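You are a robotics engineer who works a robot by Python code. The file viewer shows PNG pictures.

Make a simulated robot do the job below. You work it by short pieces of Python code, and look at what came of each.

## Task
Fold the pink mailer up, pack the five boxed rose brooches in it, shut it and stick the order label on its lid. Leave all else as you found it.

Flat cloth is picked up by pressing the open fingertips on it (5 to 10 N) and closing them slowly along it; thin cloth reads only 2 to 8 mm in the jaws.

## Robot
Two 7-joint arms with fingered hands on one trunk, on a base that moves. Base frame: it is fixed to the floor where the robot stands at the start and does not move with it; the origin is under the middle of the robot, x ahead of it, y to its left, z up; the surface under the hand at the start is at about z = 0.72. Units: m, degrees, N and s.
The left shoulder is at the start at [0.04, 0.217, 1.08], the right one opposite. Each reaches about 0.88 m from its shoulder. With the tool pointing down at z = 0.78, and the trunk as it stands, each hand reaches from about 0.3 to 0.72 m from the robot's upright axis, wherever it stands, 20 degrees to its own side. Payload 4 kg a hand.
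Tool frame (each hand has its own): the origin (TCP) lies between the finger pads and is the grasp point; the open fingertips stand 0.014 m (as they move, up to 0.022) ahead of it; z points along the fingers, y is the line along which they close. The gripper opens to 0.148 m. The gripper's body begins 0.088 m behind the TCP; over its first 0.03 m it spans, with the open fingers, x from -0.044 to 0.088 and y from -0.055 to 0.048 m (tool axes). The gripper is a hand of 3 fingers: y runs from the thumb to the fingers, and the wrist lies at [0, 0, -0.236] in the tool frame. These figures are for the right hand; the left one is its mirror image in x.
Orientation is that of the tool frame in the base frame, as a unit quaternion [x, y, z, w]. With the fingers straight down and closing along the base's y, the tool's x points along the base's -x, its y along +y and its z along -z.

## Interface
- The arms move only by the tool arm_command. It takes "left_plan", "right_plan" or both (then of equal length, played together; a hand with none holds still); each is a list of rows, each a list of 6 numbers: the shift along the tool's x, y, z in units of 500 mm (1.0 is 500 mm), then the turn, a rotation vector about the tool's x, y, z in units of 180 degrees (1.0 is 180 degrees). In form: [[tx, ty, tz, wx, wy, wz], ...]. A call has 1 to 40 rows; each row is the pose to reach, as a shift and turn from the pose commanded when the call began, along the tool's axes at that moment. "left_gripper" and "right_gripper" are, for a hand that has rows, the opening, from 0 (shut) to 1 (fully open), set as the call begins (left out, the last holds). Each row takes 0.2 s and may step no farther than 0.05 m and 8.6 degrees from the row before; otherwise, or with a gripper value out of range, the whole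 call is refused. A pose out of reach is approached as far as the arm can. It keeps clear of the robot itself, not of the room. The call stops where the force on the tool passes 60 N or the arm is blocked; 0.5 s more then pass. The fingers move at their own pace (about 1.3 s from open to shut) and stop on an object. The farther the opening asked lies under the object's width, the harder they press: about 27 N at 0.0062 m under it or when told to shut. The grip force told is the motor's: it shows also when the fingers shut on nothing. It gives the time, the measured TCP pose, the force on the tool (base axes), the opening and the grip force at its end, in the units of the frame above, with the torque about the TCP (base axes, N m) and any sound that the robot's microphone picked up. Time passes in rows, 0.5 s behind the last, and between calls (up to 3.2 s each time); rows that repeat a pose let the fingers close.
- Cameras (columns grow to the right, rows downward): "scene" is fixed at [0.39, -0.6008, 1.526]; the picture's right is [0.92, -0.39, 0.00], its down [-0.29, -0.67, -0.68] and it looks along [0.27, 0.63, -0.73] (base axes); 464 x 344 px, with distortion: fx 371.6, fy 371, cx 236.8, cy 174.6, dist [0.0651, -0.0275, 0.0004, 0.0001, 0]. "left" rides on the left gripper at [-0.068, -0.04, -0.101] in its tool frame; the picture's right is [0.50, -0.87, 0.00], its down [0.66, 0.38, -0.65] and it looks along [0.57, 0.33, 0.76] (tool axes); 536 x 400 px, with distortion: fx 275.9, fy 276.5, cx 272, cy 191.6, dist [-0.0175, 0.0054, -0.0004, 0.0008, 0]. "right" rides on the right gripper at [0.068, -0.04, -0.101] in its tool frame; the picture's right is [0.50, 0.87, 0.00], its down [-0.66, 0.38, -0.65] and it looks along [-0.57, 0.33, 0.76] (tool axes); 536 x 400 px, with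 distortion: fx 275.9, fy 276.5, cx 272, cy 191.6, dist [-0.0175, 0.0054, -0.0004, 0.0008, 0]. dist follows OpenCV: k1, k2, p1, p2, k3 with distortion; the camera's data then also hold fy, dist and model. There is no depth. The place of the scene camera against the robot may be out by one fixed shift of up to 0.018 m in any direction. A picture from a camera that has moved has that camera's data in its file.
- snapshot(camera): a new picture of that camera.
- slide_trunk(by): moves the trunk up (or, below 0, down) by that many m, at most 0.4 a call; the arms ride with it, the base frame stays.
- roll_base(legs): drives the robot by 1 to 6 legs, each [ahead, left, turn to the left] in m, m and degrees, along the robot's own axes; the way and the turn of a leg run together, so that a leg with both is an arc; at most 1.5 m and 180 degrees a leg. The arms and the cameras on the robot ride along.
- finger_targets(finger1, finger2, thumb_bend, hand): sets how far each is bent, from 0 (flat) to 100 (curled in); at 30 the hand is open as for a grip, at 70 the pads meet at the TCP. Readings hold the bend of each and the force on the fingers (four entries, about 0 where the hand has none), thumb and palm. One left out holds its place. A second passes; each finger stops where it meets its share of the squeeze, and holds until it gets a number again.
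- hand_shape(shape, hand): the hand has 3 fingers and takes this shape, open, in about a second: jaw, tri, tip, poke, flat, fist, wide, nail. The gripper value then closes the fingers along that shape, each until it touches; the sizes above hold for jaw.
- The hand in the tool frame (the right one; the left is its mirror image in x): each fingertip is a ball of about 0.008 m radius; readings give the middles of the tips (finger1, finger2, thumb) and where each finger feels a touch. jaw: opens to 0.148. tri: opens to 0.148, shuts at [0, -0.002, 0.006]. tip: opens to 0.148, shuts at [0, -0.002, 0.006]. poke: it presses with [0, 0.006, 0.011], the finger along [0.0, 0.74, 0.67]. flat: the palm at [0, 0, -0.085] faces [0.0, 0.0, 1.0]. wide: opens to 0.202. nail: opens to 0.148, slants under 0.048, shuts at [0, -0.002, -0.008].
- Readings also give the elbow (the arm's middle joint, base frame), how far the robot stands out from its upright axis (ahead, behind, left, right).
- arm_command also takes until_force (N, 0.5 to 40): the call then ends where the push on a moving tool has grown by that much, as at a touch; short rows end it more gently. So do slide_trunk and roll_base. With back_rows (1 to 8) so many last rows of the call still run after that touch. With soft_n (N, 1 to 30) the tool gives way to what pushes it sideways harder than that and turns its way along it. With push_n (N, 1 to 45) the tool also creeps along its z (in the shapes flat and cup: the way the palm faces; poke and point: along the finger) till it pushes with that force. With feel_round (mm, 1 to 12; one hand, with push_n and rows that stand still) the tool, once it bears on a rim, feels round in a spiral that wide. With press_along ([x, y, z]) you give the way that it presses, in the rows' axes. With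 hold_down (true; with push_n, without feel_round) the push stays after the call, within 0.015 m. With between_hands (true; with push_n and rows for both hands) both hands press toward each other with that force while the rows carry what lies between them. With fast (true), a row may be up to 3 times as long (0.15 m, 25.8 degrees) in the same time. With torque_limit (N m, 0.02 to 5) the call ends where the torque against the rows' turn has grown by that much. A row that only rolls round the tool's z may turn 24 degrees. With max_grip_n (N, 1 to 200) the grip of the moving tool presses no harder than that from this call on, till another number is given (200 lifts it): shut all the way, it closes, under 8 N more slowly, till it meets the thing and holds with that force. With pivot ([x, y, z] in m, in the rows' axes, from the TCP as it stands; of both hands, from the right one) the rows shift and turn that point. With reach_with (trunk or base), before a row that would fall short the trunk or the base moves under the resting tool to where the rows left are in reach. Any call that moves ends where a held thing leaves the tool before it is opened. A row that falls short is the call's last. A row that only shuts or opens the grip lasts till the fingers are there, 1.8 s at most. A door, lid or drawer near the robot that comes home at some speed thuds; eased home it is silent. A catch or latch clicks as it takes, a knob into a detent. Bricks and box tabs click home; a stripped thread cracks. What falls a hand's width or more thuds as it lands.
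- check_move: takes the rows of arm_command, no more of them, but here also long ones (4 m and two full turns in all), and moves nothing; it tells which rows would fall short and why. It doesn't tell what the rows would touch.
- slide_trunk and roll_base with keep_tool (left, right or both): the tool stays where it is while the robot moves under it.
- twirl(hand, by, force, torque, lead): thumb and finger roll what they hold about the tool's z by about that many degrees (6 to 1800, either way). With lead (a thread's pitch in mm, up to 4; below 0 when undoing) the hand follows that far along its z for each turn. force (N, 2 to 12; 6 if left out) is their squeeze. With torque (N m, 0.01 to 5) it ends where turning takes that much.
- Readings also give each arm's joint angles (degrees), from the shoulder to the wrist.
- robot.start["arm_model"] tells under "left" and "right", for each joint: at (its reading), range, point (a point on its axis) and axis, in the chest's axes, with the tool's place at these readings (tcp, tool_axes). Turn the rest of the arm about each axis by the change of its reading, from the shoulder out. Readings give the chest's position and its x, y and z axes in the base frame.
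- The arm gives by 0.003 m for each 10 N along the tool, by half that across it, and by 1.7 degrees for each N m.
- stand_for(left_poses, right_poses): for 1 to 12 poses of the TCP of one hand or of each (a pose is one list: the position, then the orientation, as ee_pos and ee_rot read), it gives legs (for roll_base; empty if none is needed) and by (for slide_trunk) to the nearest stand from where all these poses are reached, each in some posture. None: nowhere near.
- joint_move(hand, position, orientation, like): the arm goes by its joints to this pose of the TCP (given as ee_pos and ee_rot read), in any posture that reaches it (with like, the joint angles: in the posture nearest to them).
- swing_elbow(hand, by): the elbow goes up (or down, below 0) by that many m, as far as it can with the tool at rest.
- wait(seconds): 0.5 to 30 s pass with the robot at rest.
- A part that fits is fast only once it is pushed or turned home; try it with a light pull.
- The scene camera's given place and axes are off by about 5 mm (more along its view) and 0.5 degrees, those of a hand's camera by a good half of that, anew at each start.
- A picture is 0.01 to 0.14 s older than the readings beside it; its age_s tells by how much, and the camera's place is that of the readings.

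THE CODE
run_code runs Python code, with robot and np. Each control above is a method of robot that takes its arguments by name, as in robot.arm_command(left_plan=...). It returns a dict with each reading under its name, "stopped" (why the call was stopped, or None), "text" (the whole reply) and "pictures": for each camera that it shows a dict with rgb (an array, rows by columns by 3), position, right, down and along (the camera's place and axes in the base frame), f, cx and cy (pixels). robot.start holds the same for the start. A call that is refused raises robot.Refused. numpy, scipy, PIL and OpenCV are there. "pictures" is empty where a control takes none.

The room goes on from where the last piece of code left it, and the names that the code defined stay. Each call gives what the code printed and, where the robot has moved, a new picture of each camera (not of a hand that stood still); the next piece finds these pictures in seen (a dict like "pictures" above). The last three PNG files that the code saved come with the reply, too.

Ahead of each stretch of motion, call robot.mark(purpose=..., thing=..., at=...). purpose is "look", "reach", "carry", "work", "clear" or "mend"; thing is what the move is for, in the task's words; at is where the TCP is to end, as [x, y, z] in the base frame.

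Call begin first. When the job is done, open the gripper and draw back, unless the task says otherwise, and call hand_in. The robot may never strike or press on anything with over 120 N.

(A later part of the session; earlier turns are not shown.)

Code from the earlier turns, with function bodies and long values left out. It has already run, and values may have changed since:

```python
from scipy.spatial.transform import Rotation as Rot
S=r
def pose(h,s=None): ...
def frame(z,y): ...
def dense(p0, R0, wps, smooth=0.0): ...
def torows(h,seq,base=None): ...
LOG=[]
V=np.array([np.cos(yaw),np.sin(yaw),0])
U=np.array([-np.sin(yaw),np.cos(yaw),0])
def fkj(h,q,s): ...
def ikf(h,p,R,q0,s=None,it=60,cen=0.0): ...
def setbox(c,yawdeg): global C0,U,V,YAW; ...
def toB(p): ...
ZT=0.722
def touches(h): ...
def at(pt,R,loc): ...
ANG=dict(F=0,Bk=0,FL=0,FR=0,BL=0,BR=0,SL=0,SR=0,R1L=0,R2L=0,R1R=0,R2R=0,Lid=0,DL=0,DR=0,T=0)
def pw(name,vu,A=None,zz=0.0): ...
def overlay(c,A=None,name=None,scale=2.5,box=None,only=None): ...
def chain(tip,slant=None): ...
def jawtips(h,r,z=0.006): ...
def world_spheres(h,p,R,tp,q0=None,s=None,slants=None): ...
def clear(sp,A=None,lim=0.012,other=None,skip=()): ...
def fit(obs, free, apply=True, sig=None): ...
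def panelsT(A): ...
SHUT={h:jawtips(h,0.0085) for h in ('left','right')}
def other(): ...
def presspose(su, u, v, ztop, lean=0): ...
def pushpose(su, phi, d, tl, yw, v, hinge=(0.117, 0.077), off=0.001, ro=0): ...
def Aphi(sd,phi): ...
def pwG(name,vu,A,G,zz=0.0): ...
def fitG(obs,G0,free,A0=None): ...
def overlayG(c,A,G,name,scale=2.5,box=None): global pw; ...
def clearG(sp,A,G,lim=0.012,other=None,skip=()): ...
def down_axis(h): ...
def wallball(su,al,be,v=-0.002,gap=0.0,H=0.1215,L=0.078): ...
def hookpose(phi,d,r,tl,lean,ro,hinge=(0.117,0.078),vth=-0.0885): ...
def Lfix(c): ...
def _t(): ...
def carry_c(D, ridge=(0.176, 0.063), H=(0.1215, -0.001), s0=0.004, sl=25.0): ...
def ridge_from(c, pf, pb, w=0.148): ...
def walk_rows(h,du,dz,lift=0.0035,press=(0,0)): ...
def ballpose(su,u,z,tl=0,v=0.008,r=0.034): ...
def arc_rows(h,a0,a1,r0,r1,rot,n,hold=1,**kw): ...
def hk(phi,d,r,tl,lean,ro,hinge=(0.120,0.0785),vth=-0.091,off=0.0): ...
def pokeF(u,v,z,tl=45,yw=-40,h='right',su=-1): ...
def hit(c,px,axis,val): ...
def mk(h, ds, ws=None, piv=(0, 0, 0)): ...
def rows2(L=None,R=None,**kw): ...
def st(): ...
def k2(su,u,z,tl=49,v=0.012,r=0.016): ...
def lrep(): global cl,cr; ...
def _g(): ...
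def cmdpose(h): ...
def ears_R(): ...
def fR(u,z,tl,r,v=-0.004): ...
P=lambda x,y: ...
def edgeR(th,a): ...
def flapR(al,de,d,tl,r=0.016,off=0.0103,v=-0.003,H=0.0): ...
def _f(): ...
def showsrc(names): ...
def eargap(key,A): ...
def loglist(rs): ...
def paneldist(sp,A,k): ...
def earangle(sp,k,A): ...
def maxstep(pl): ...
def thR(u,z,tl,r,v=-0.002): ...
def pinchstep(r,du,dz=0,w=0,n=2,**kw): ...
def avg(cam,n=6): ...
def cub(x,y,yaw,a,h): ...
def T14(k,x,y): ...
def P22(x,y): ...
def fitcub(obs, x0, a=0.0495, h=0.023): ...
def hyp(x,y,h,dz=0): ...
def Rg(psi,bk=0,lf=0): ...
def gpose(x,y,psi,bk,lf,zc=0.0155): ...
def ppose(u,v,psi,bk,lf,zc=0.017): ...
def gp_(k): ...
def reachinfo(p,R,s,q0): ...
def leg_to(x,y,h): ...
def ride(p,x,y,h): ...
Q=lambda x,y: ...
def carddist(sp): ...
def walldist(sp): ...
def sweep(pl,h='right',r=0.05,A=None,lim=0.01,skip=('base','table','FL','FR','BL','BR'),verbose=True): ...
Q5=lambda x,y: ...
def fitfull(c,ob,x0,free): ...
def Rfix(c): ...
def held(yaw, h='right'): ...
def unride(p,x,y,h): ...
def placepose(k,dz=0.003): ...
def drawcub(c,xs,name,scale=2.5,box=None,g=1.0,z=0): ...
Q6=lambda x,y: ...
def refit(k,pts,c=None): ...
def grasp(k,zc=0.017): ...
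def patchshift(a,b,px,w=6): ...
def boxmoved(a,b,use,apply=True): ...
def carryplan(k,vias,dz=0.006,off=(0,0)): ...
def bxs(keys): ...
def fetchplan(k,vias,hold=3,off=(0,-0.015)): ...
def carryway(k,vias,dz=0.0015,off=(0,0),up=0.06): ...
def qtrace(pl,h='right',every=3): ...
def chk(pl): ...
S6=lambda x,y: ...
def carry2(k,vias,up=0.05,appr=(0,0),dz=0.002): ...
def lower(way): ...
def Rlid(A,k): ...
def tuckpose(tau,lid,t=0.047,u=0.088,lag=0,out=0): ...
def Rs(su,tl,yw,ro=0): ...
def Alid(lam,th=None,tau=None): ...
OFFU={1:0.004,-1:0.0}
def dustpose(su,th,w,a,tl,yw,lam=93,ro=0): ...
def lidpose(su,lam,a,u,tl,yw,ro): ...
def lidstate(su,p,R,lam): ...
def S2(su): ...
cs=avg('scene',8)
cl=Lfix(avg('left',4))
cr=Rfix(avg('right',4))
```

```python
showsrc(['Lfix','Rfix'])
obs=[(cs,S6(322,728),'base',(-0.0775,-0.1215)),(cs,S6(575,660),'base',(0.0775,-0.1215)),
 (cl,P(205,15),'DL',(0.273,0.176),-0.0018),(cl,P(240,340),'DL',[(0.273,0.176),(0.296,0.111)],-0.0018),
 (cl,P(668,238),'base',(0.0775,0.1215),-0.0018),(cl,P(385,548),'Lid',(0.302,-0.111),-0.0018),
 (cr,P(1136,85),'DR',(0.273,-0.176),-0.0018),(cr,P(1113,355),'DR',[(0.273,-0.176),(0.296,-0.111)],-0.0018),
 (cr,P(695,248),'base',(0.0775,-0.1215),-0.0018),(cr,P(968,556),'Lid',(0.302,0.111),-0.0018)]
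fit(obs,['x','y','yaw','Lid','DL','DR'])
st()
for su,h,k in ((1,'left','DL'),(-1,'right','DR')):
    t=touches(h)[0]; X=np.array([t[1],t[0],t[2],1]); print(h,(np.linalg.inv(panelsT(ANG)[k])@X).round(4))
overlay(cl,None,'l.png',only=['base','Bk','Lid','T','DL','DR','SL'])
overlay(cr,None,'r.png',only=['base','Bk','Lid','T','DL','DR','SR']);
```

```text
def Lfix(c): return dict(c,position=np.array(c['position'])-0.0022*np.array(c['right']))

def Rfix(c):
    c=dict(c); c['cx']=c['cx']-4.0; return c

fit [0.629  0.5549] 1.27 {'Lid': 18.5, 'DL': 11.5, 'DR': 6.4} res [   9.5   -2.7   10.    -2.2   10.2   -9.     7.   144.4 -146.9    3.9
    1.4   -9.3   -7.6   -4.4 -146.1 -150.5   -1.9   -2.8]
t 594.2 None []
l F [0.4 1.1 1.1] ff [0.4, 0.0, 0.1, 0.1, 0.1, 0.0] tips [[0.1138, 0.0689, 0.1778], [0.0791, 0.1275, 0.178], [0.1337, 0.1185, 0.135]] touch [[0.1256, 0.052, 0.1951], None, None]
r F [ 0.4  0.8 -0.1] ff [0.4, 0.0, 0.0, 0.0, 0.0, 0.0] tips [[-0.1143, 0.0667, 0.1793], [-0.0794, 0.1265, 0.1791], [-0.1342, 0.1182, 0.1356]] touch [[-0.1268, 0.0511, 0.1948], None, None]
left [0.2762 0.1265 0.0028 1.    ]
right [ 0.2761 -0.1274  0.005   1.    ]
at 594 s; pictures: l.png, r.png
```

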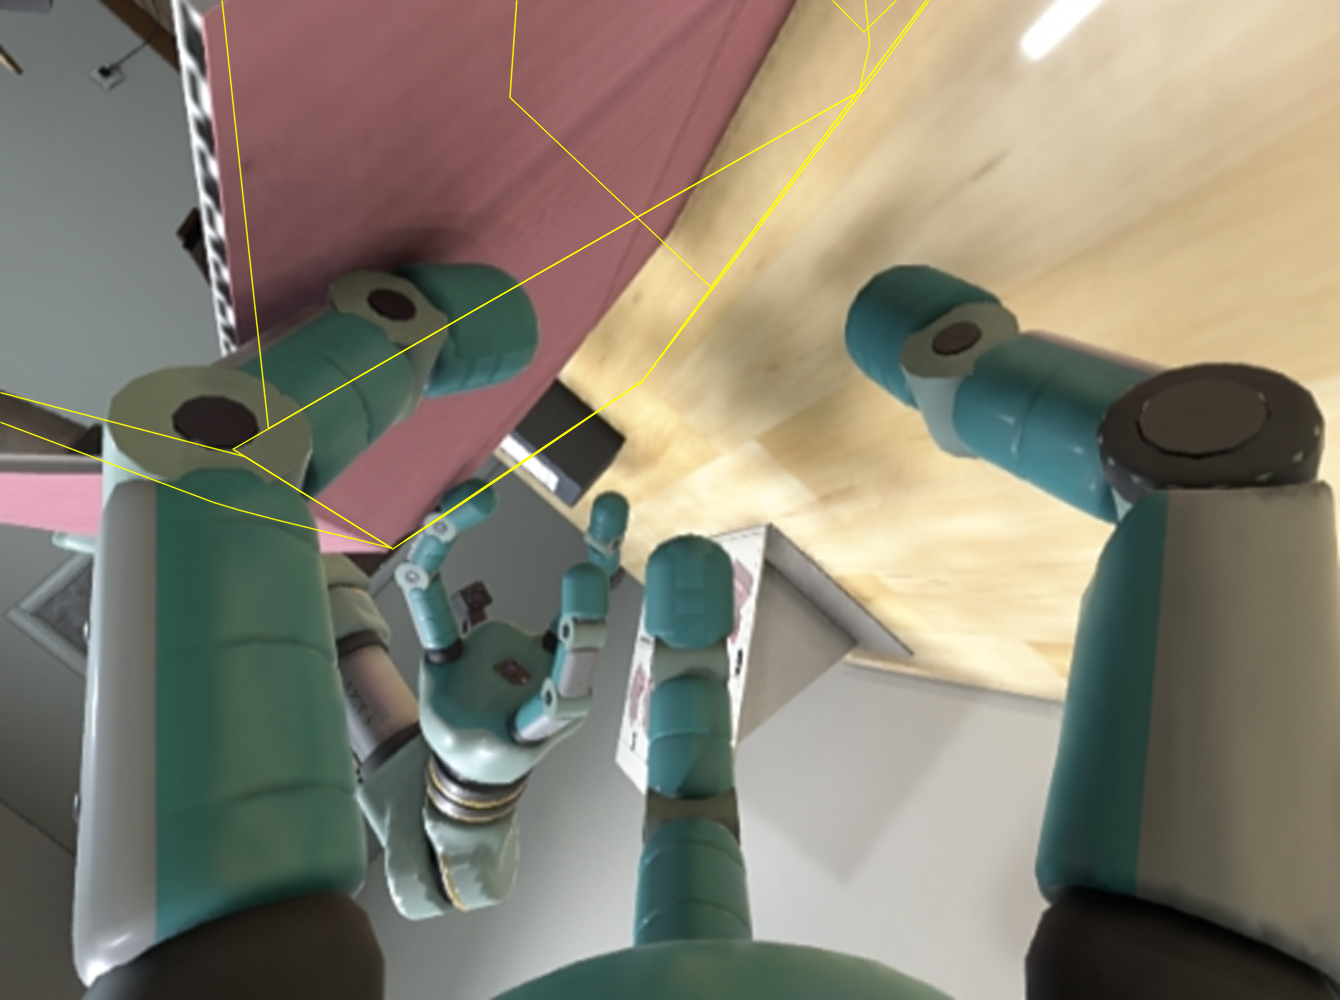

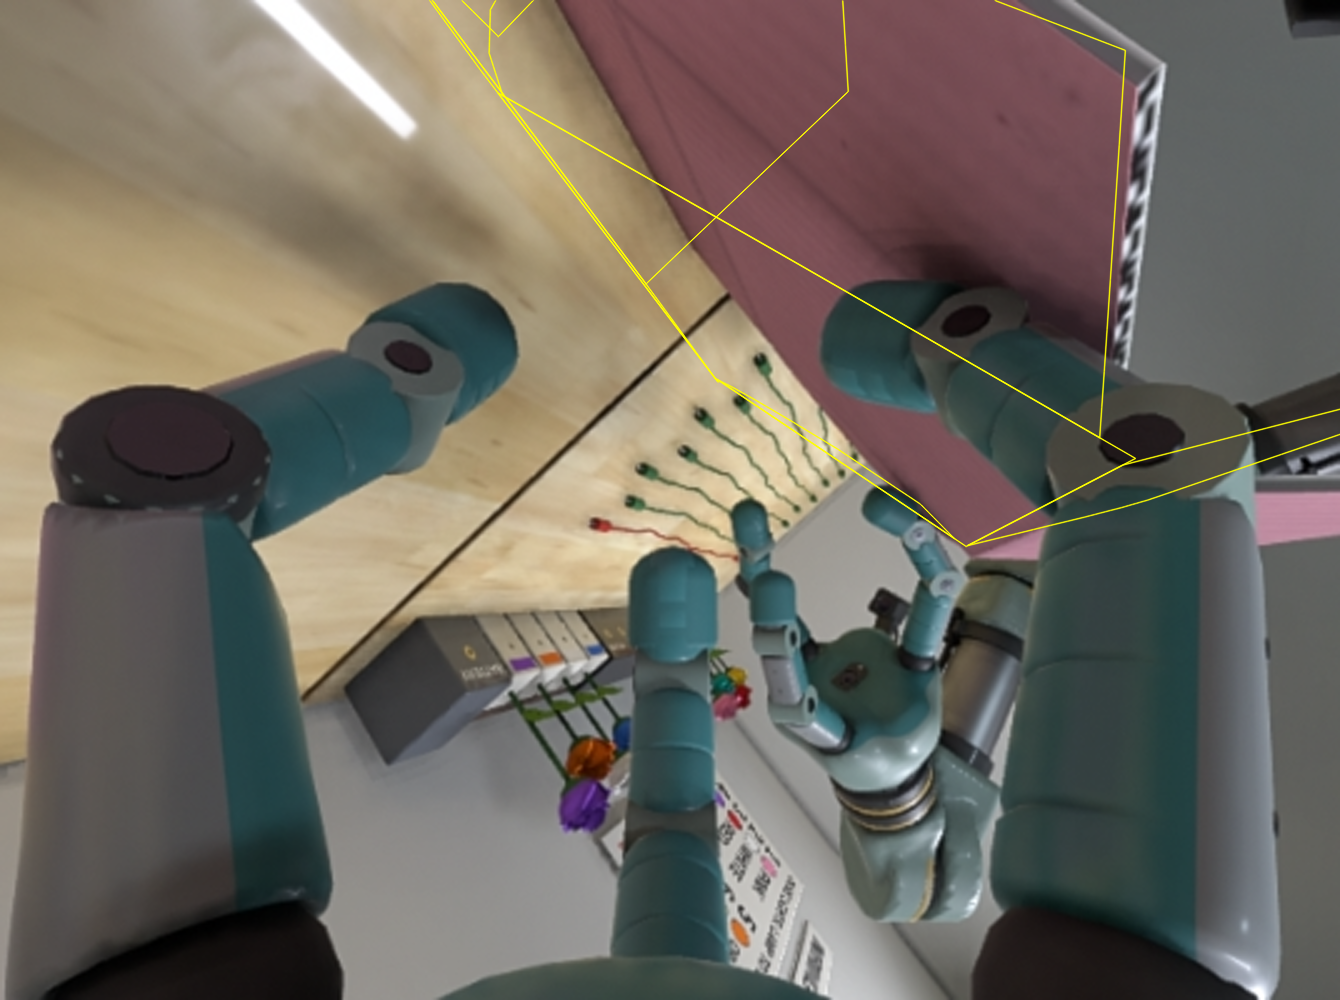

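```python
setbox((0.5914,0.5544),1.5); ANG.update(Lid=3,DL=0,DR=0)
obs=[(cs,S6(322,728),'base',(-0.0775,-0.1215)),(cs,S6(575,660),'base',(0.0775,-0.1215)),
 (cl,P(205,15),'DL',(0.273,0.176),-0.0018),(cl,P(240,340),'DL',[(0.273,0.176),(0.296,0.111)],-0.0018),
 (cl,P(668,238),'base',(0.0775,-0.1215),-0.0018),(cl,P(385,548),'Lid',(0.302,-0.111),-0.0018),
 (cr,P(1136,85),'DR',(0.273,-0.176),-0.0018),(cr,P(1113,355),'DR',[(0.273,-0.176),(0.296,-0.111)],-0.0018),
 (cr,P(695,248),'base',(0.0775,0.1215),-0.0018),(cr,P(968,556),'Lid',(0.302,0.111),-0.0018)]
fit(obs,['x','y','yaw','Lid','DL','DR'])
st()
for su,h,k in ((1,'left','DL'),(-1,'right','DR')):
    t=touches(h)[0]; X=np.array([t[1],t[0],t[2],1]); print(h,(np.linalg.inv(panelsT(ANG)[k])@X).round(4))
overlay(cl,None,'l.png',only=['base','Bk','Lid','T','DL','DR','SL'])
overlay(cr,None,'r.png',only=['base','Bk','Lid','T','DL','DR','SR']);
```

```text
fit [0.5899 0.5568] 0.94 {'Lid': 3.4, 'DL': 2.6, 'DR': -0.4} res [-2.2 -0.4 -0.9  0.1 -3.1  3.7 -0.2 -1.8 -0.4  1.5  3.   5.1  6.6  2.5
 -0.9 -3.7 -0.9 -0.3]
t 594.2 None []
l F [0.4 1.1 1.1] ff [0.4, 0.0, 0.1, 0.1, 0.1, 0.0] tips [[0.1117, 0.1072, 0.1778], [0.0773, 0.166, 0.178], [0.1318, 0.1567, 0.135]] touch [[0.1234, 0.0902, 0.1951], None, None]
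r F [ 0.4  0.8 -0.1] ff [0.4, 0.0, 0.0, 0.0, 0.0, 0.0] tips [[-0.1165, 0.1064, 0.1793], [-0.0812, 0.1659, 0.1791], [-0.136, 0.158, 0.1356]] touch [[-0.129, 0.0908, 0.1948], None, None]
left [ 0.2722  0.1234 -0.0009  1.    ]
right [ 0.2719 -0.129  -0.0007  1.    ]
at 594 s; pictures: l.png, r.png
```

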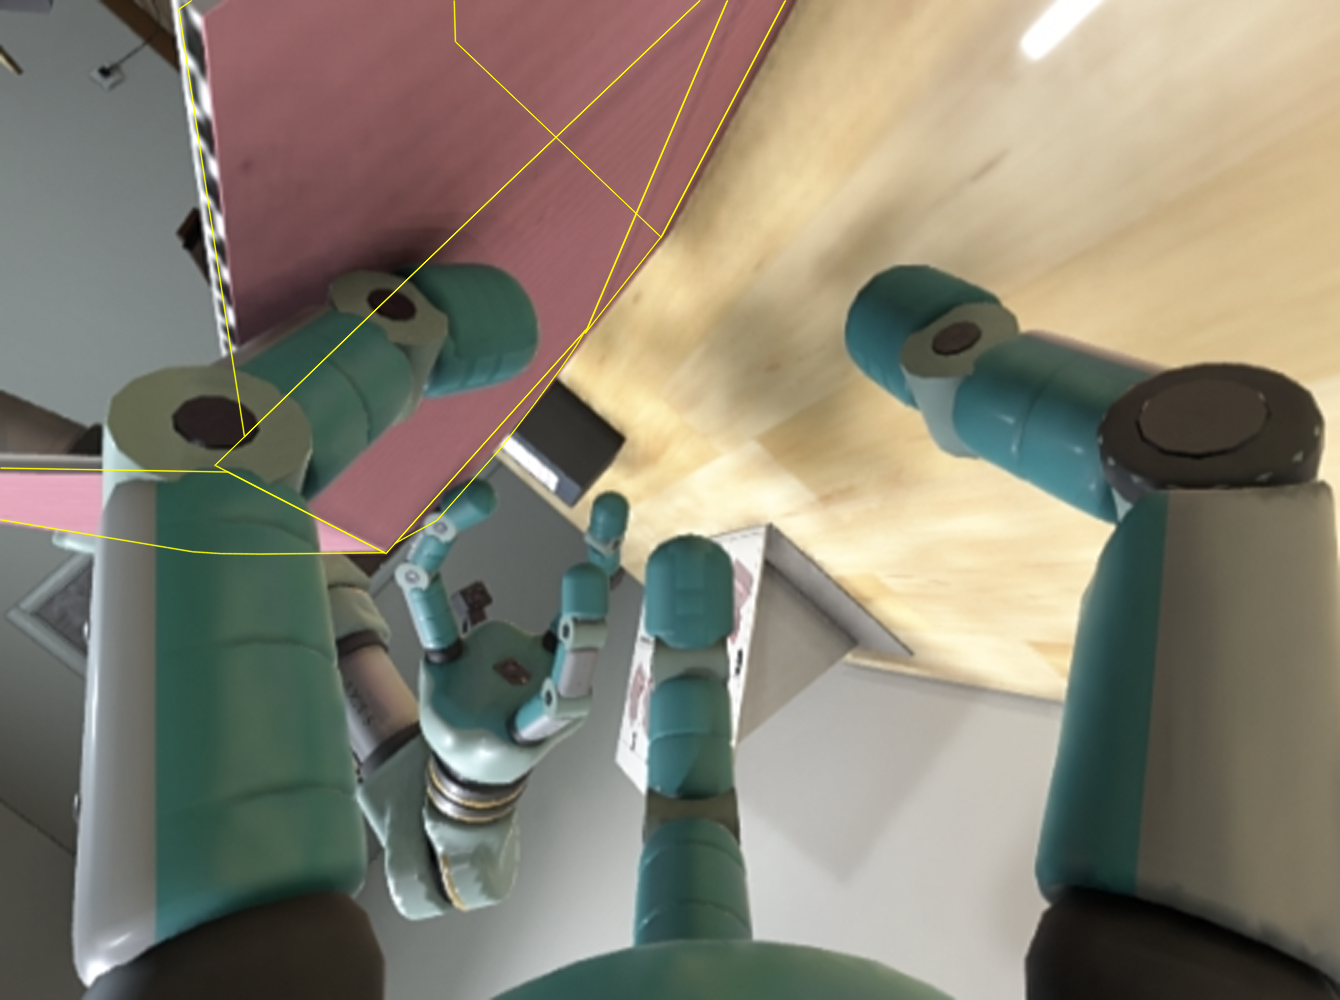

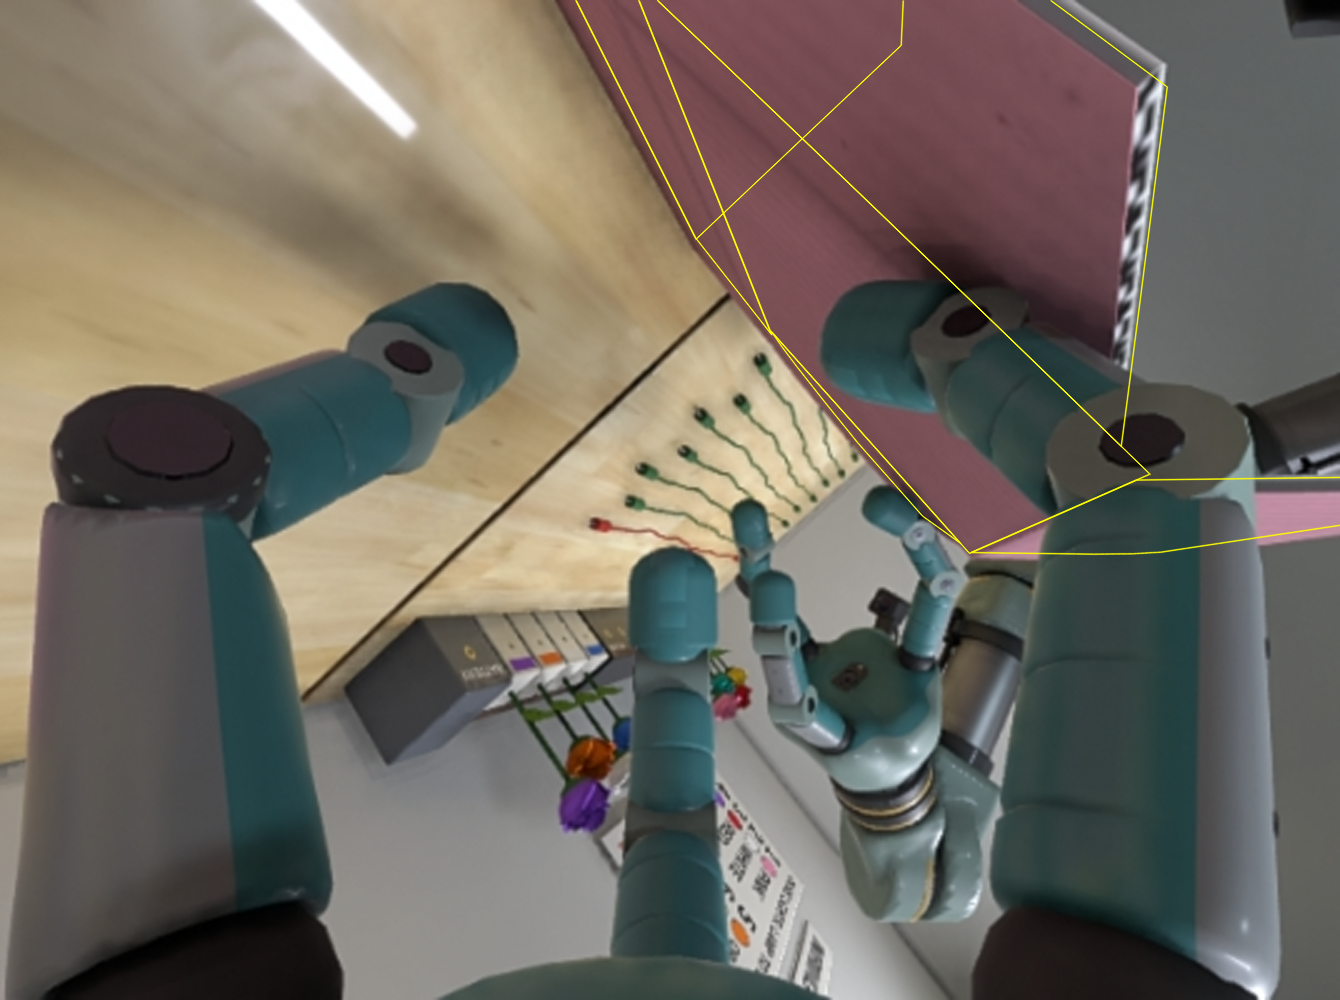

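```python
setbox((0.5899,0.5552),0.94); ANG.update(DL=0,DR=0)
PA,PW=0.110,0.046
def pinch(su,th,lam,t=55,back=0.0,out=0.0,lag=0,slip=0,dy=0.0,pa=None,pw_=None):
    k='DL' if su>0 else 'DR'; A=Alid(lam,th)
    c=pw(k,[(0.1523+(pa or PA),su*(0.111+(pw_ or PW)))],A,-0.0009)[0]+OFFU[su]*U+back*V
    M=Rlid(Alid(lam,th-lag),k); a,w,n=M[:,0],su*M[:,1],M[:,2]; tt=np.radians(t+slip)
    R=frame(-np.cos(tt)*w-np.sin(tt)*a,-n)
    return at(c,R,(0,-0.002+dy,0.006+out))
def follow(h,seq,q0=None,s=None,cen=0.0):
    q=np.array(S[h+'_joint angles']) if q0 is None else q0; out=[]
    for p,R in seq:
        q,e=ikf(h,p,R,q,s,cen=cen); out.append((q,e))
    return out
for t in (45,55):
  for su,h in ((-1,'right'),(1,'left')):
    wps=[pinch(su,0,92.6,t,out=0.04),pinch(su,0,92.6,t)]+[pinch(su,th,92.6,t) for th in (15,30,45,60,75,90,96)]+[pinch(su,96,lam,t,back=0.05*(92.6-lam)/54.6) for lam in (80,70,60,50,38)]
    Ps,Rr=dense(*pose(h),wps,0); q=np.array(S[h+'_joint angles']); prev=pose(h); print('t',t,h)
    for w in wps:
        Ps,Rr=dense(*prev,[w],0)
        for i in np.linspace(0,len(Ps)-1,8).astype(int): q,e=ikf(h,Ps[i],Rr[int(i)],q,cen=0.05)
        prev=w; pts=fkj(h,q,S)[2]
        print('  ',toB(w[0]).round(3),'wrist',(w[0]+w[1].apply([0,0,-0.236])).round(3),'elbow',pts[3].round(2),q.round(0),round(e,4))
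```

```text
t 45 right
   [-0.19   0.094  0.218] wrist [0.697 0.201 1.106] elbow [0.46 0.06 1.03] [ 65.  53. -54.  96. 142. -96.  68.] 0.0
   [-0.161  0.093  0.189] wrist [0.695 0.229 1.078] elbow [0.47 0.08 1.01] [ 60.  49. -52.  98. 136. -94.  70.] 0.0
   [-0.16   0.079  0.19 ] wrist [0.639 0.234 1.081] elbow [0.44 0.05 1.02] [ 58.  56. -53. 112. 121. -78.  84.] 0.0
   [-0.156  0.067  0.191] wrist [0.586 0.255 1.083] elbow [0.42 0.03 1.04] [ 63.  61. -63. 125. 101. -65. 107.] 0.0
   [-0.149  0.056  0.191] wrist [0.54  0.288 1.085] elbow [0.43 0.04 1.03] [ 61.  60. -63. 136.  83. -73. 140.] 0.0
   [-0.139  0.048  0.191] wrist [0.504 0.332 1.087] elbow [0.45 0.08 0.97] [  50.   48.  -49.  144.   82. -106.  171.] 0.0
   [-0.127  0.042  0.192] wrist [0.481 0.383 1.088] elbow [0.49 0.13 0.96] [  54.   38.  -55.  144.   89. -134.  172.] 0.1408
   [-0.114  0.039  0.192] wrist [0.472 0.439 1.088] elbow [0.56 0.17 1.11] [  89.   32.  -98.  144.   90. -128.  172.] 0.3204
   [-0.109  0.039  0.192] wrist [0.473 0.462 1.088] elbow [0.58 0.22 1.18] [ 101.   24. -111.  144.   90. -121.  172.] 0.3816
   [-0.109  0.027  0.179] wrist [0.426 0.461 1.037] elbow [0.59 0.24 1.14] [  95.   20. -117.  144.   90. -142.  172.] 0.4672
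   [-0.109  0.019  0.166] wrist [0.397 0.461 0.988] elbow [0.6  0.36 1.19] [ 104.   -1. -142.  144.   90. -145.  172.] 0.6127
   [-0.109  0.014  0.149] wrist [0.378 0.461 0.933] elbow [0.55 0.5  1.22] [ 112.  -23. -147.  144.   95. -146.  172.] 0.7059
   [-0.109  0.011  0.131] wrist [0.369 0.46  0.874] elbow [0.55 0.5  1.24] [ 114.  -23. -147.  144.   96. -151.  172.] 0.7245
   [-0.109  0.013  0.106] wrist [0.371 0.46  0.8  ] elbow [0.54 0.5  1.26] [ 119.  -23. -147.  144.   97. -154.  172.] 0.7441
t 45 left
   [0.194 0.094 0.218] wrist [0.685 0.917 1.106] elbow [0.45 1.05 1.04] [ 64.  54. -54.  97. 141. -95.  68.] 0.0
   [0.165 0.093 0.189] wrist [0.685 0.889 1.078] elbow [0.46 1.04 1.01] [ 59.  50. -51.  99. 135. -93.  70.] 0.0
   [0.164 0.079 0.19 ] wrist [0.628 0.881 1.081] elbow [0.43 1.06 1.02] [ 57.  57. -53. 113. 120. -77.  85.] 0.0
   [0.16  0.067 0.191] wrist [0.576 0.859 1.083] elbow [0.41 1.08 1.04] [ 62.  62. -63. 125. 100. -65. 108.] 0.0
   [0.153 0.056 0.191] wrist [0.531 0.825 1.085] elbow [0.42 1.07 1.03] [ 60.  60. -62. 136.  83. -74. 142.] 0.0
   [0.143 0.048 0.191] wrist [0.497 0.78  1.087] elbow [0.44 1.03 0.96] [  49.   47.  -47.  144.   83. -108.  172.] 0.0033
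   [0.131 0.042 0.192] wrist [0.475 0.727 1.088] elbow [0.49 0.98 0.96] [  55.   38.  -56.  144.   89. -134.  172.] 0.1471
   [0.118 0.039 0.192] wrist [0.468 0.671 1.088] elbow [0.56 0.94 1.12] [  91.   31.  -99.  144.   90. -127.  172.] 0.3266
   [0.113 0.039 0.192] wrist [0.47  0.648 1.088] elbow [0.57 0.89 1.19] [ 102.   23. -113.  144.   90. -120.  172.] 0.3877
   [0.113 0.027 0.179] wrist [0.423 0.648 1.037] elbow [0.59 0.86 1.16] [  98.   18. -120.  144.   90. -140.  172.] 0.4769
   [0.113 0.019 0.166] wrist [0.394 0.647 0.988] elbow [0.59 0.73 1.2 ] [ 106.   -4. -144.  144.   90. -142.  172.] 0.6229
   [0.113 0.014 0.149] wrist [0.375 0.647 0.933] elbow [0.55 0.61 1.22] [ 112.  -23. -147.  144.   95. -145.  172.] 0.7068
   [0.113 0.011 0.131] wrist [0.365 0.647 0.874] elbow [0.55 0.61 1.24] [ 114.  -23. -147.  144.   96. -150.  172.] 0.7253
   [0.113 0.013 0.106] wrist [0.368 0.647 0.8  ] elbow [0.54 0.61 1.26] [ 119.  -23. -147.  144.   97. -154.  172.] 0.7445
t 55 right
   [-0.183  0.094  0.223] wrist [0.698 0.238 1.138] elbow [0.48 0.07 1.08] [ 77.  52. -67.  98. 139. -96.  75.] 0.0
   [-0.16   0.093  0.19 ] wrist [0.696 0.261 1.105] elbow [0.49 0.08 1.05] [ 72.  49. -66. 100. 133. -93.  75.] 0.0
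   [-0.16   0.08   0.191] wrist [0.648 0.266 1.107] elbow [0.47 0.06 1.06] [ 73.  54. -69. 112. 121. -81.  92.] 0.0
   [-0.155  0.067  0.191] wrist [0.603 0.283 1.109] elbow [0.46 0.05 1.08] [ 78.  57. -76. 122. 106. -74. 115.] 0.0
   [-0.148  0.057  0.192] wrist [0.564 0.311 1.111] elbow [0.46 0.05 1.09] [ 80.  56. -80. 132.  93. -77. 144.] 0.0
   [-0.138  0.048  0.192] wrist [0.533 0.348 1.112] elbow [0.49 0.07 1.08] [ 78.  51. -78. 138.  89. -94. 172.] 0.0155
   [-0.127  0.043  0.192] wrist [0.513 0.392 1.113] elbow [0.53 0.11 1.1 ] [  85.   43.  -86.  141.   90. -107.  172.] 0.1509
   [-0.114  0.04   0.192] wrist [0.506 0.44  1.114] elbow [0.56 0.18 1.19] [ 104.   31. -108.  140.   90. -102.  172.] 0.2725
   [-0.109  0.04   0.192] wrist [0.506 0.459 1.114] elbow [0.56 0.21 1.23] [ 112.   24. -117.  138.   90.  -96.  172.] 0.3101
   [-0.109  0.027  0.18 ] wrist [0.453 0.458 1.069] elbow [0.58 0.22 1.15] [  96.   24. -111.  144.   90. -129.  172.] 0.4015
   [-0.109  0.019  0.166] wrist [0.418 0.458 1.024] elbow [0.59 0.23 1.1 ] [  89.   22. -114.  144.   90. -148.  172.] 0.4689
   [-0.109  0.014  0.15 ] wrist [0.392 0.457 0.972] elbow [0.6  0.37 1.17] [ 102.   -3. -145.  144.   90. -148.  172.] 0.6404
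   [-0.109  0.012  0.132] wrist [0.376 0.457 0.915] elbow [0.55 0.5  1.21] [ 110.  -23. -147.  144.   95. -148.  172.] 0.716
   [-0.109  0.013  0.107] wrist [0.37  0.457 0.842] elbow [0.55 0.5  1.23] [ 114.  -23. -147.  144.   96. -153.  172.] 0.7366
t 55 left
   [0.187 0.094 0.223] wrist [0.687 0.88  1.138] elbow [0.47 1.04 1.08] [ 76.  53. -67.  99. 139. -96.  75.] 0.0
   [0.164 0.093 0.19 ] wrist [0.686 0.857 1.105] elbow [0.48 1.03 1.05] [ 72.  50. -66. 101. 133. -92.  75.] 0.0
   [0.164 0.08  0.191] wrist [0.638 0.85  1.107] elbow [0.45 1.06 1.06] [ 73.  55. -69. 113. 120. -81.  93.] 0.0
   [0.159 0.067 0.191] wrist [0.594 0.832 1.109] elbow [0.44 1.07 1.08] [ 77.  58. -76. 123. 106. -73. 116.] 0.0
   [0.152 0.057 0.192] wrist [0.556 0.802 1.111] elbow [0.45 1.06 1.09] [ 80.  57. -80. 132.  93. -78. 146.] 0.0
   [0.142 0.048 0.192] wrist [0.526 0.764 1.112] elbow [0.48 1.04 1.07] [ 78.  51. -77. 139.  89. -95. 172.] 0.0214
   [0.131 0.043 0.192] wrist [0.508 0.72  1.113] elbow [0.52 1.   1.1 ] [  85.   43.  -87.  142.   90. -107.  172.] 0.1574
   [0.118 0.04  0.192] wrist [0.502 0.672 1.114] elbow [0.55 0.94 1.19] [ 104.   31. -109.  140.   90. -102.  172.] 0.2786
   [0.113 0.04  0.192] wrist [0.503 0.652 1.114] elbow [0.56 0.9  1.24] [ 112.   24. -117.  139.   90.  -96.  172.] 0.3156
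   [0.113 0.027 0.18 ] wrist [0.449 0.651 1.069] elbow [0.58 0.89 1.16] [  98.   23. -112.  144.   90. -128.  172.] 0.4079
   [0.113 0.019 0.166] wrist [0.415 0.651 1.024] elbow [0.58 0.87 1.12] [  92.   20. -118.  144.   90. -145.  172.] 0.4812
   [0.113 0.014 0.15 ] wrist [0.389 0.65  0.972] elbow [0.59 0.71 1.18] [ 104.   -7. -147.  144.   90. -145.  172.] 0.6522
   [0.113 0.012 0.132] wrist [0.373 0.65  0.915] elbow [0.55 0.61 1.21] [ 110.  -23. -147.  144.   95. -148.  172.] 0.717
   [0.113 0.013 0.107] wrist [0.367 0.65  0.842] elbow [0.55 0.61 1.23] [ 114.  -23. -147.  144.   96. -153.  172.] 0.7374
at 594 s; pictures: none, as the robot has not moved
```

```python
RZ180=Rot.from_euler('z',180,degrees=True)
def pinch(su,th,lam,t=55,back=0.0,out=0.0,lag=0,slip=0,dy=0.0,tin=True,pa=None,pw_=None):
    k='DL' if su>0 else 'DR'; A=Alid(lam,th)
    c=pw(k,[(0.1523+(pa or PA),su*(0.111+(pw_ or PW)))],A,-0.0009)[0]+OFFU[su]*U+back*V
    M=Rlid(Alid(lam,th-lag),k); a,w,n=M[:,0],su*M[:,1],M[:,2]; tt=np.radians(t+slip)
    R=frame(-np.cos(tt)*w-np.sin(tt)*a,-n if tin else n)
    return at(c,R,(0,-0.002+dy,0.006+out))
def path(su,t,tin,slip=0,bk1=0.03,bk2=0.02,TH=96,lag=0):
    w=[pinch(su,0,92.6,t,out=0.04,tin=tin),pinch(su,0,92.6,t,tin=tin)]
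    w+=[pinch(su,th,92.6,t,tin=tin,back=bk1*th/TH,lag=lag*th/TH) for th in np.linspace(0,TH,9)[1:]]
    w+=[pinch(su,TH,92.6-54.6*f,t,tin=tin,back=bk1+bk2*f,slip=slip*f,lag=lag) for f in np.linspace(0,1,6)[1:]]
    return w
def cm(L,R,sh):
    return robot.check_move(left_plan=torows('left',[(p+sh,r) for p,r in L]),right_plan=torows('right',[(p+sh,r) for p,r in R]))['text']
for tin,t,slip in ((True,55,0),(True,45,20),(False,35,35)):
    for d in (0.0,0.1,0.17):
        for dz in (0,0.1):
            tx=cm(path(1,t,tin,slip),path(-1,t,tin,slip),np.array([d,0,-dz]))
            print(tin,t,slip,d,dz,'|',tx[:330].replace('\n',' / '))
```

```text
True 55 0 0.0 0 | left hand would fall short: row 8, 9, 12, 13, 14, 15 (row 8: joint 7 at its end (1 is at the shoulder); short by 0.009 m and 13.0 degrees; no clear posture reaches the last pose from here; it does with the base -0.1 m ahead and 0.0 to the left; it does with the tool turned by [-1.0, 10.0, -11.0] degrees about the base axes; with
True 55 0 0.0 0.1 | left hand would fall short: row 14, 15 (row 14: the arm would meet the robot's body; short by 0.022 m and 13.0 degrees; no clear posture reaches the last pose from here; it does with the base -0.071 m ahead and 0.071 to the left; it does with the tool turned by [-1.0, -3.0, -30.0] degrees about the base axes; with reach_with the
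True 55 0 0.1 0 | left hand would fall short: row 15 (row 15: the arm would meet the other arm; short by 0.02 m and 327.0 degrees; another posture of the arm reaches the last pose; with reach_with the robot looks for a place from which the rows are in reach) / right hand would fall short: row 15 (row 15: the arm would meet the other arm; short by 0
True 55 0 0.1 0.1 | left hand would fall short: row 15 (row 15: the arm would meet the robot's body; short by 0.002 m and 31.0 degrees; another posture of the arm reaches the last pose; with reach_with the robot looks for a place from which the rows are in reach) / right hand would fall short: row 15 (row 15: the arm would meet the robot's body; shor
True 55 0 0.17 0 | left hand would fall short: row 9, 10, 11, 12, 15 (row 9: the arm is stretched; short by 0.006 m and 201.0 degrees; another posture of the arm reaches the last pose; with reach_with the robot looks for a place from which the rows are in reach) / right hand would fall short: row 9, 15 (row 9: the arm is stretched; short by 0.006 m 
True 55 0 0.17 0.1 | left hand would fall short: row 9, 15 (row 9: the arm is stretched; short by 0.006 m and 212.0 degrees; another posture of the arm reaches the last pose; with reach_with the robot looks for a place from which the rows are in reach) / right hand would fall short: row 9, 15 (row 9: the arm is stretched; short by 0.006 m and 215.0 de
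True 45 20 0.0 0 | left hand would fall short: row 8, 12, 13, 14, 15 (row 8: joint 7 at its end (1 is at the shoulder); short by 0.007 m and 10.0 degrees; no clear posture reaches the last pose from here; it does with the base -0.071 m ahead and 0.071 to the left; it does with the tool turned by [-3.0, -1.0, -15.0] degrees about the base axes; wit
True 45 20 0.0 0.1 | left hand would fall short: row 14, 15 (row 14: the arm would meet the robot's body; short by 0.018 m and 7.0 degrees; no clear posture reaches the last pose from here; it does with the base -0.071 m ahead and 0.071 to the left; it does with the tool turned by [-7.0, -3.0, -29.0] degrees about the base axes; with reach_with the 
True 45 20 0.1 0 | right hand would fall short: row 15 (row 15: the arm would meet the robot's body; short by 0.02 m and 317.0 degrees; another posture of the arm reaches the last pose; with reach_with the robot looks for a place from which the rows are in reach) / left fingertips at the last pose, as now bent (base frame): [[0.714, 0.691, 0.86], [0
True 45 20 0.1 0.1 | right hand would fall short: row 15 (row 15: the arm would meet the robot's body; short by 0.018 m and 295.0 degrees; another posture of the arm reaches the last pose; with reach_with the robot looks for a place from which the rows are in reach) / left fingertips at the last pose, as now bent (base frame): [[0.715, 0.691, 0.76], [
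True 45 20 0.17 0 | left hand would fall short: row 9 (row 9: the arm is stretched; short by 0.007 m and 207.0 degrees; another posture of the arm reaches the last pose; with reach_with the robot looks for a place from which the rows are in reach) / right hand would fall short: row 9, 15 (row 9: the arm is stretched; short by 0.007 m and 211.0 degree
True 45 20 0.17 0.1 | left hand would fall short: row 1, 2, 9 (row 1: the arm is stretched; short by 0.012 m and 8.0 degrees; another posture of the arm reaches the last pose; with reach_with the robot looks for a place from which the rows are in reach) / right hand would fall short: row 1, 2, 9, 15 (row 1: the arm is stretched; short by 0.027 m and 19
False 35 35 0.0 0 | left hand would fall short: row 8, 9, 10, 11, 12, 13, 14, 15 (row 8: joint 4 at its end (1 is at the shoulder); short by 0.011 m and 12.0 degrees; another posture of the arm reaches the last pose; with reach_with the robot looks for a place from which the rows are in reach) / right hand would fall short: row 8, 9, 10, 11, 12, 13, 
False 35 35 0.0 0.1 | left hand would fall short: row 14, 15 (row 14: the arm would meet the robot's body; short by 0.021 m and 4.0 degrees; no clear posture reaches the last pose from here; it does with the base -0.071 m ahead and 0.071 to the left; it does with the tool turned by [-1.0, 15.0, -1.0] degrees about the base axes; with reach_with the r
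False 35 35 0.1 0 | every row is in reach / left fingertips at the last pose, as now bent (base frame): [[0.7, 0.641, 0.798], [0.721, 0.648, 0.863], [0.706, 0.704, 0.825]] / right fingertips at the last pose, as now bent (base frame): [[0.702, 0.473, 0.798], [0.724, 0.467, 0.863], [0.71, 0.41, 0.825]]
False 35 35 0.1 0.1 | every row is in reach / left fingertips at the last pose, as now bent (base frame): [[0.7, 0.641, 0.698], [0.721, 0.648, 0.763], [0.706, 0.704, 0.725]] / right fingertips at the last pose, as now bent (base frame): [[0.702, 0.473, 0.698], [0.724, 0.466, 0.763], [0.71, 0.41, 0.725]]
False 35 35 0.17 0 | right hand would fall short: row 1 (row 1: the arm is stretched; short by 0.006 m and 3.0 degrees; another posture of the arm reaches the last pose; with reach_with the robot looks for a place from which the rows are in reach) / left fingertips at the last pose, as now bent (base frame): [[0.77, 0.641, 0.798], [0.791, 0.648, 0.864
False 35 35 0.17 0.1 | left hand would fall short: row 1, 2 (row 1: the arm is stretched; short by 0.017 m and 8.0 degrees; another posture of the arm reaches the last pose; with reach_with the robot looks for a place from which the rows are in reach) / right hand would fall short: row 1, 2 (row 1: the arm is stretched; short by 0.025 m and 12.0 degrees
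at 594 s; pictures: scene
```

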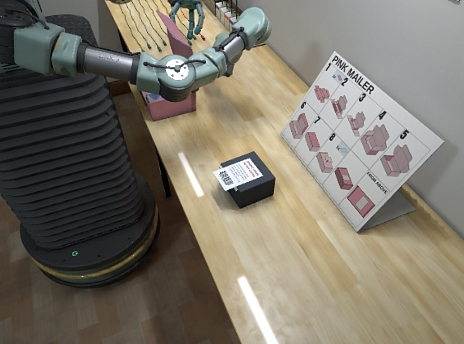

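```python
def path(su,t,tend=18,bk1=0.10,bk2=0.03,TH=96,lag=0,lamE=38,nb=9,nl=8):
    w=[pinch(su,0,92.6,t,out=0.04,tin=False),pinch(su,0,92.6,t,tin=False)]
    w+=[pinch(su,th,92.6,t,tin=False,back=bk1*th/TH,lag=lag*th/TH) for th in np.linspace(0,TH,nb)[1:]]
    for f in np.linspace(0,1,nl)[1:]:
        lam=92.6+(lamE-92.6)*f; tp=max(tend,t-(92.6-lam))
        w.append(pinch(su,TH,lam,t,tin=False,back=bk1+bk2*f,slip=tp-(t-(92.6-lam)),lag=lag))
    return w
for t,tend in ((40,18),):
  for bk1,bk2 in ((0.08,0.03),(0.10,0.03),(0.12,0.02),(0.14,0.0)):
    for dz in (0,0.05):
        tx=cm(path(1,t,tend,bk1,bk2),path(-1,t,tend,bk1,bk2),np.array([0,0,-dz]))
        print(t,bk1,bk2,dz,'|',tx[:260].replace('\n',' / '))
def qtrace(h,wps,cen=0.05,s=None,q=None,prev=None):
    q=np.array(S[h+'_joint angles']) if q is None else q; prev=prev or pose(h)
    for w in wps:
        Ps,Rr=dense(*prev,[w],0)
        for i in np.linspace(0,len(Ps)-1,8).astype(int): q,e=ikf(h,Ps[i],Rr[int(i)],q,s,cen=cen)
        prev=w; pts=fkj(h,q,s or S)[2]
        print('  ',toB(w[0]).round(3),'wrist',(w[0]+w[1].apply([0,0,-0.236])).round(3),'elbow',pts[3].round(2),q.round(0),round(e,4))
    return q
qtrace('right',path(-1,40,18,0.12,0.02),cen=0);
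```

```text
40 0.08 0.03 0 | every row is in reach / left fingertips at the last pose, as now bent (base frame): [[0.659, 0.642, 0.798], [0.682, 0.649, 0.863], [0.666, 0.705, 0.825]] / right fingertips at the last pose, as now bent (base frame): [[0.66, 0.474, 0.798], [0.685, 0.468, 0.862], [
40 0.08 0.03 0.05 | every row is in reach / left fingertips at the last pose, as now bent (base frame): [[0.659, 0.642, 0.748], [0.683, 0.649, 0.813], [0.666, 0.705, 0.775]] / right fingertips at the last pose, as now bent (base frame): [[0.66, 0.474, 0.748], [0.685, 0.467, 0.812], [
40 0.1 0.03 0 | every row is in reach / left fingertips at the last pose, as now bent (base frame): [[0.679, 0.642, 0.799], [0.702, 0.649, 0.863], [0.686, 0.705, 0.825]] / right fingertips at the last pose, as now bent (base frame): [[0.68, 0.474, 0.798], [0.705, 0.468, 0.862], [
40 0.1 0.03 0.05 | every row is in reach / left fingertips at the last pose, as now bent (base frame): [[0.679, 0.642, 0.749], [0.703, 0.649, 0.813], [0.686, 0.705, 0.775]] / right fingertips at the last pose, as now bent (base frame): [[0.68, 0.474, 0.748], [0.705, 0.468, 0.812], [
40 0.12 0.02 0 | every row is in reach / left fingertips at the last pose, as now bent (base frame): [[0.689, 0.642, 0.799], [0.712, 0.65, 0.863], [0.696, 0.705, 0.825]] / right fingertips at the last pose, as now bent (base frame): [[0.69, 0.474, 0.798], [0.715, 0.468, 0.862], [0
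40 0.12 0.02 0.05 | every row is in reach / left fingertips at the last pose, as now bent (base frame): [[0.689, 0.642, 0.749], [0.713, 0.649, 0.813], [0.696, 0.705, 0.775]] / right fingertips at the last pose, as now bent (base frame): [[0.69, 0.474, 0.748], [0.715, 0.468, 0.813], [
40 0.14 0.0 0 | every row is in reach / left fingertips at the last pose, as now bent (base frame): [[0.689, 0.642, 0.799], [0.712, 0.65, 0.863], [0.696, 0.705, 0.825]] / right fingertips at the last pose, as now bent (base frame): [[0.69, 0.474, 0.798], [0.715, 0.468, 0.862], [0
40 0.14 0.0 0.05 | every row is in reach / left fingertips at the last pose, as now bent (base frame): [[0.689, 0.642, 0.749], [0.713, 0.649, 0.813], [0.696, 0.705, 0.775]] / right fingertips at the last pose, as now bent (base frame): [[0.69, 0.474, 0.748], [0.715, 0.468, 0.813], [
   [-0.192  0.09   0.215] wrist [0.693 0.184 1.088] elbow [0.47 0.12 0.94] [  45.   38.  -18.   95.  143. -125.  -93.] 0.0
   [-0.162  0.088  0.189] wrist [0.691 0.214 1.063] elbow [0.47 0.14 0.91] [  42.   34.  -17.   98.  138. -124.  -93.] 0.0
   [-0.16   0.093  0.19 ] wrist [0.658 0.219 1.065] elbow [0.45 0.14 0.9 ] [  38.   34.  -13.  106.  127. -118.  -85.] 0.0
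   [-0.157  0.098  0.19 ] wrist [0.627 0.234 1.067] elbow [0.44 0.14 0.88] [  34.   33.  -11.  114.  115. -113.  -75.] 0.0
   [-0.151  0.104  0.191] wrist [0.599 0.258 1.069] elbow [0.43 0.15 0.87] [  32.   32.  -11.  121.  104. -111.  -62.] 0.0
   [-0.144  0.111  0.191] wrist [0.578 0.29  1.07 ] elbow [0.43 0.17 0.87] [  32.   29.  -15.  127.   92. -113.  -48.] 0.0
   [-0.135  0.12   0.191] wrist [0.564 0.329 1.072] elbow [0.45 0.19 0.86] [  34.   26.  -20.  131.   82. -120.  -31.] 0.0
   [-0.126  0.131  0.191] wrist [0.559 0.373 1.073] elbow [0.46 0.22 0.86] [  37.   22.  -27.  132.   74. -130.  -14.] 0.0
   [-0.115  0.144  0.191] wrist [0.564 0.421 1.073] elbow [0.48 0.26 0.86] [  39.   15.  -32.  129.   69. -143.    1.] 0.0
   [-0.105  0.159  0.191] wrist [0.578 0.469 1.073] elbow [0.49 0.32 0.86] [  40.    6.  -34.  123.   63. -154.   12.] 0.0
   [-0.105  0.147  0.184] wrist [0.545 0.469 1.041] elbow [0.48 0.27 0.85] [  39.   14.  -44.  128.   50. -141.   13.] 0.0
   [-0.105  0.136  0.175] wrist [0.518 0.468 1.004] elbow [0.47 0.24 0.85] [  38.   20.  -54.  131.   35. -131.   15.] 0.0002
   [-0.105  0.126  0.164] wrist [0.497 0.468 0.97 ] elbow [0.45 0.22 0.85] [  37.   24.  -62.  131.   22. -123.   18.] 0.0002
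   [-0.105  0.118  0.152] wrist [0.489 0.465 0.958] elbow [0.45 0.21 0.85] [  35.   25.  -64.  132.   19. -122.   19.] 0.0
   [-0.105  0.111  0.139] wrist [0.482 0.462 0.944] elbow [0.44 0.2  0.85] [  34.   26.  -66.  132.   17. -119.   20.] 0.0
   [-0.105  0.107  0.125] wrist [0.478 0.459 0.93 ] elbow [0.43 0.2  0.85] [  33.   27.  -68.  131.   14. -116.   22.] 0.0
   [-0.105  0.104  0.109] wrist [0.475 0.456 0.915] elbow [0.43 0.19 0.85] [  33.   29.  -70.  130.   11. -113.   23.] 0.0
at 594 s; pictures: scene
```

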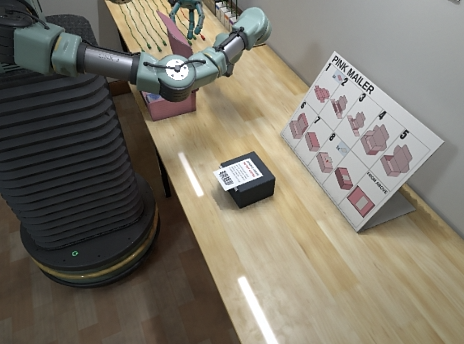

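```python
def states(t,tend,TH=96,lamE=38,nb=9,nl=8):
    o=[(th,92.6,0) for th in np.linspace(0,TH,nb)]
    for f in np.linspace(0,1,nl)[1:]:
        lam=92.6+(lamE-92.6)*f; tp=max(tend,t-(92.6-lam)); o.append((TH,lam,tp-(t-(92.6-lam))))
    return o
for t,tend,lamE in ((40,18,38),(35,15,38),(40,10,40)):
    print('t',t,tend,lamE)
    for th,lam,sl in states(t,tend,lamE=lamE)[5:]:
        p,R=pinch(-1,th,lam,t,slip=sl,tin=False); sp=world_spheres('right',p,R,jawtips('right',0.0105))
        p2,R2=pinch(1,th,lam,t,slip=sl,tin=False); sp2=world_spheres('left',p2-0.004*U,R2,jawtips('left',0.0105))
        print('  ',round(th),round(lam),round(sl),clear(sp,Alid(lam,th),0.015,other=sp2,skip=('DR','base')))
```

```text
t 40 18 38
   60 93 0 
   72 93 0 
   84 93 0 f2-prox:T=13 f2-mid:T=15
   96 93 0 f2-prox:T=10 f2-mid:T=12 wrist:other wrist=35
   96 85 0 f2-prox:T=10 f2-mid:T=12 wrist:other wrist=35
   96 77 0 f2-prox:T=10 f2-mid:T=12 wrist:other wrist=35
   96 69 1 f2-prox:T=9 f2-mid:T=11 wrist:other wrist=36
   96 61 9 f2-prox:T=1 f2-mid:T=5
   96 54 17 f2-prox:T=-8 f2-mid:T=-0
   96 46 25 f2-prox:T=-11 f2-mid:T=-4
   96 38 33 f2-prox:T=-10 f2-mid:T=-7 f1-prox:F=5 f1-mid:F=6 body:T=13 palm:T=15
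t 35 15 38
   60 93 0 
   72 93 0 
   84 93 0 
   96 93 0 f2-prox:T=14 wrist:other wrist=32
   96 85 0 f2-prox:T=14 wrist:other wrist=32
   96 77 0 f2-prox:T=14 wrist:other wrist=32
   96 69 3 f2-prox:T=11 f2-mid:T=13 wrist:other wrist=34
   96 61 11 f2-prox:T=5 f2-mid:T=7 wrist:other wrist=39
   96 54 19 f2-prox:T=-4 f2-mid:T=2
   96 46 27 f2-prox:T=-11 f2-mid:T=-3
   96 38 35 f2-prox:T=-11 f2-mid:T=-6 f1-prox:F=2 f1-mid:F=3 palm:T=14
t 40 10 40
   60 93 0 
   72 93 0 
   84 93 0 f2-prox:T=13 f2-mid:T=15
   96 93 0 f2-prox:T=10 f2-mid:T=12 wrist:other wrist=35
   96 85 0 f2-prox:T=10 f2-mid:T=12 wrist:other wrist=35
   96 78 0 f2-prox:T=10 f2-mid:T=12 wrist:other wrist=35
   96 70 0 f2-prox:T=10 f2-mid:T=12 wrist:other wrist=35
   96 63 0 f2-prox:T=10 f2-mid:T=12 wrist:other wrist=35
   96 55 8 f2-prox:T=3 f2-mid:T=6 wrist:other wrist=39
   96 48 15 f2-prox:T=-5 f2-mid:T=1
   96 40 23 f2-prox:T=-11 f2-mid:T=-3 f1-prox:F=1 f1-mid:F=3
at 594 s; pictures: none, as the robot has not moved
```

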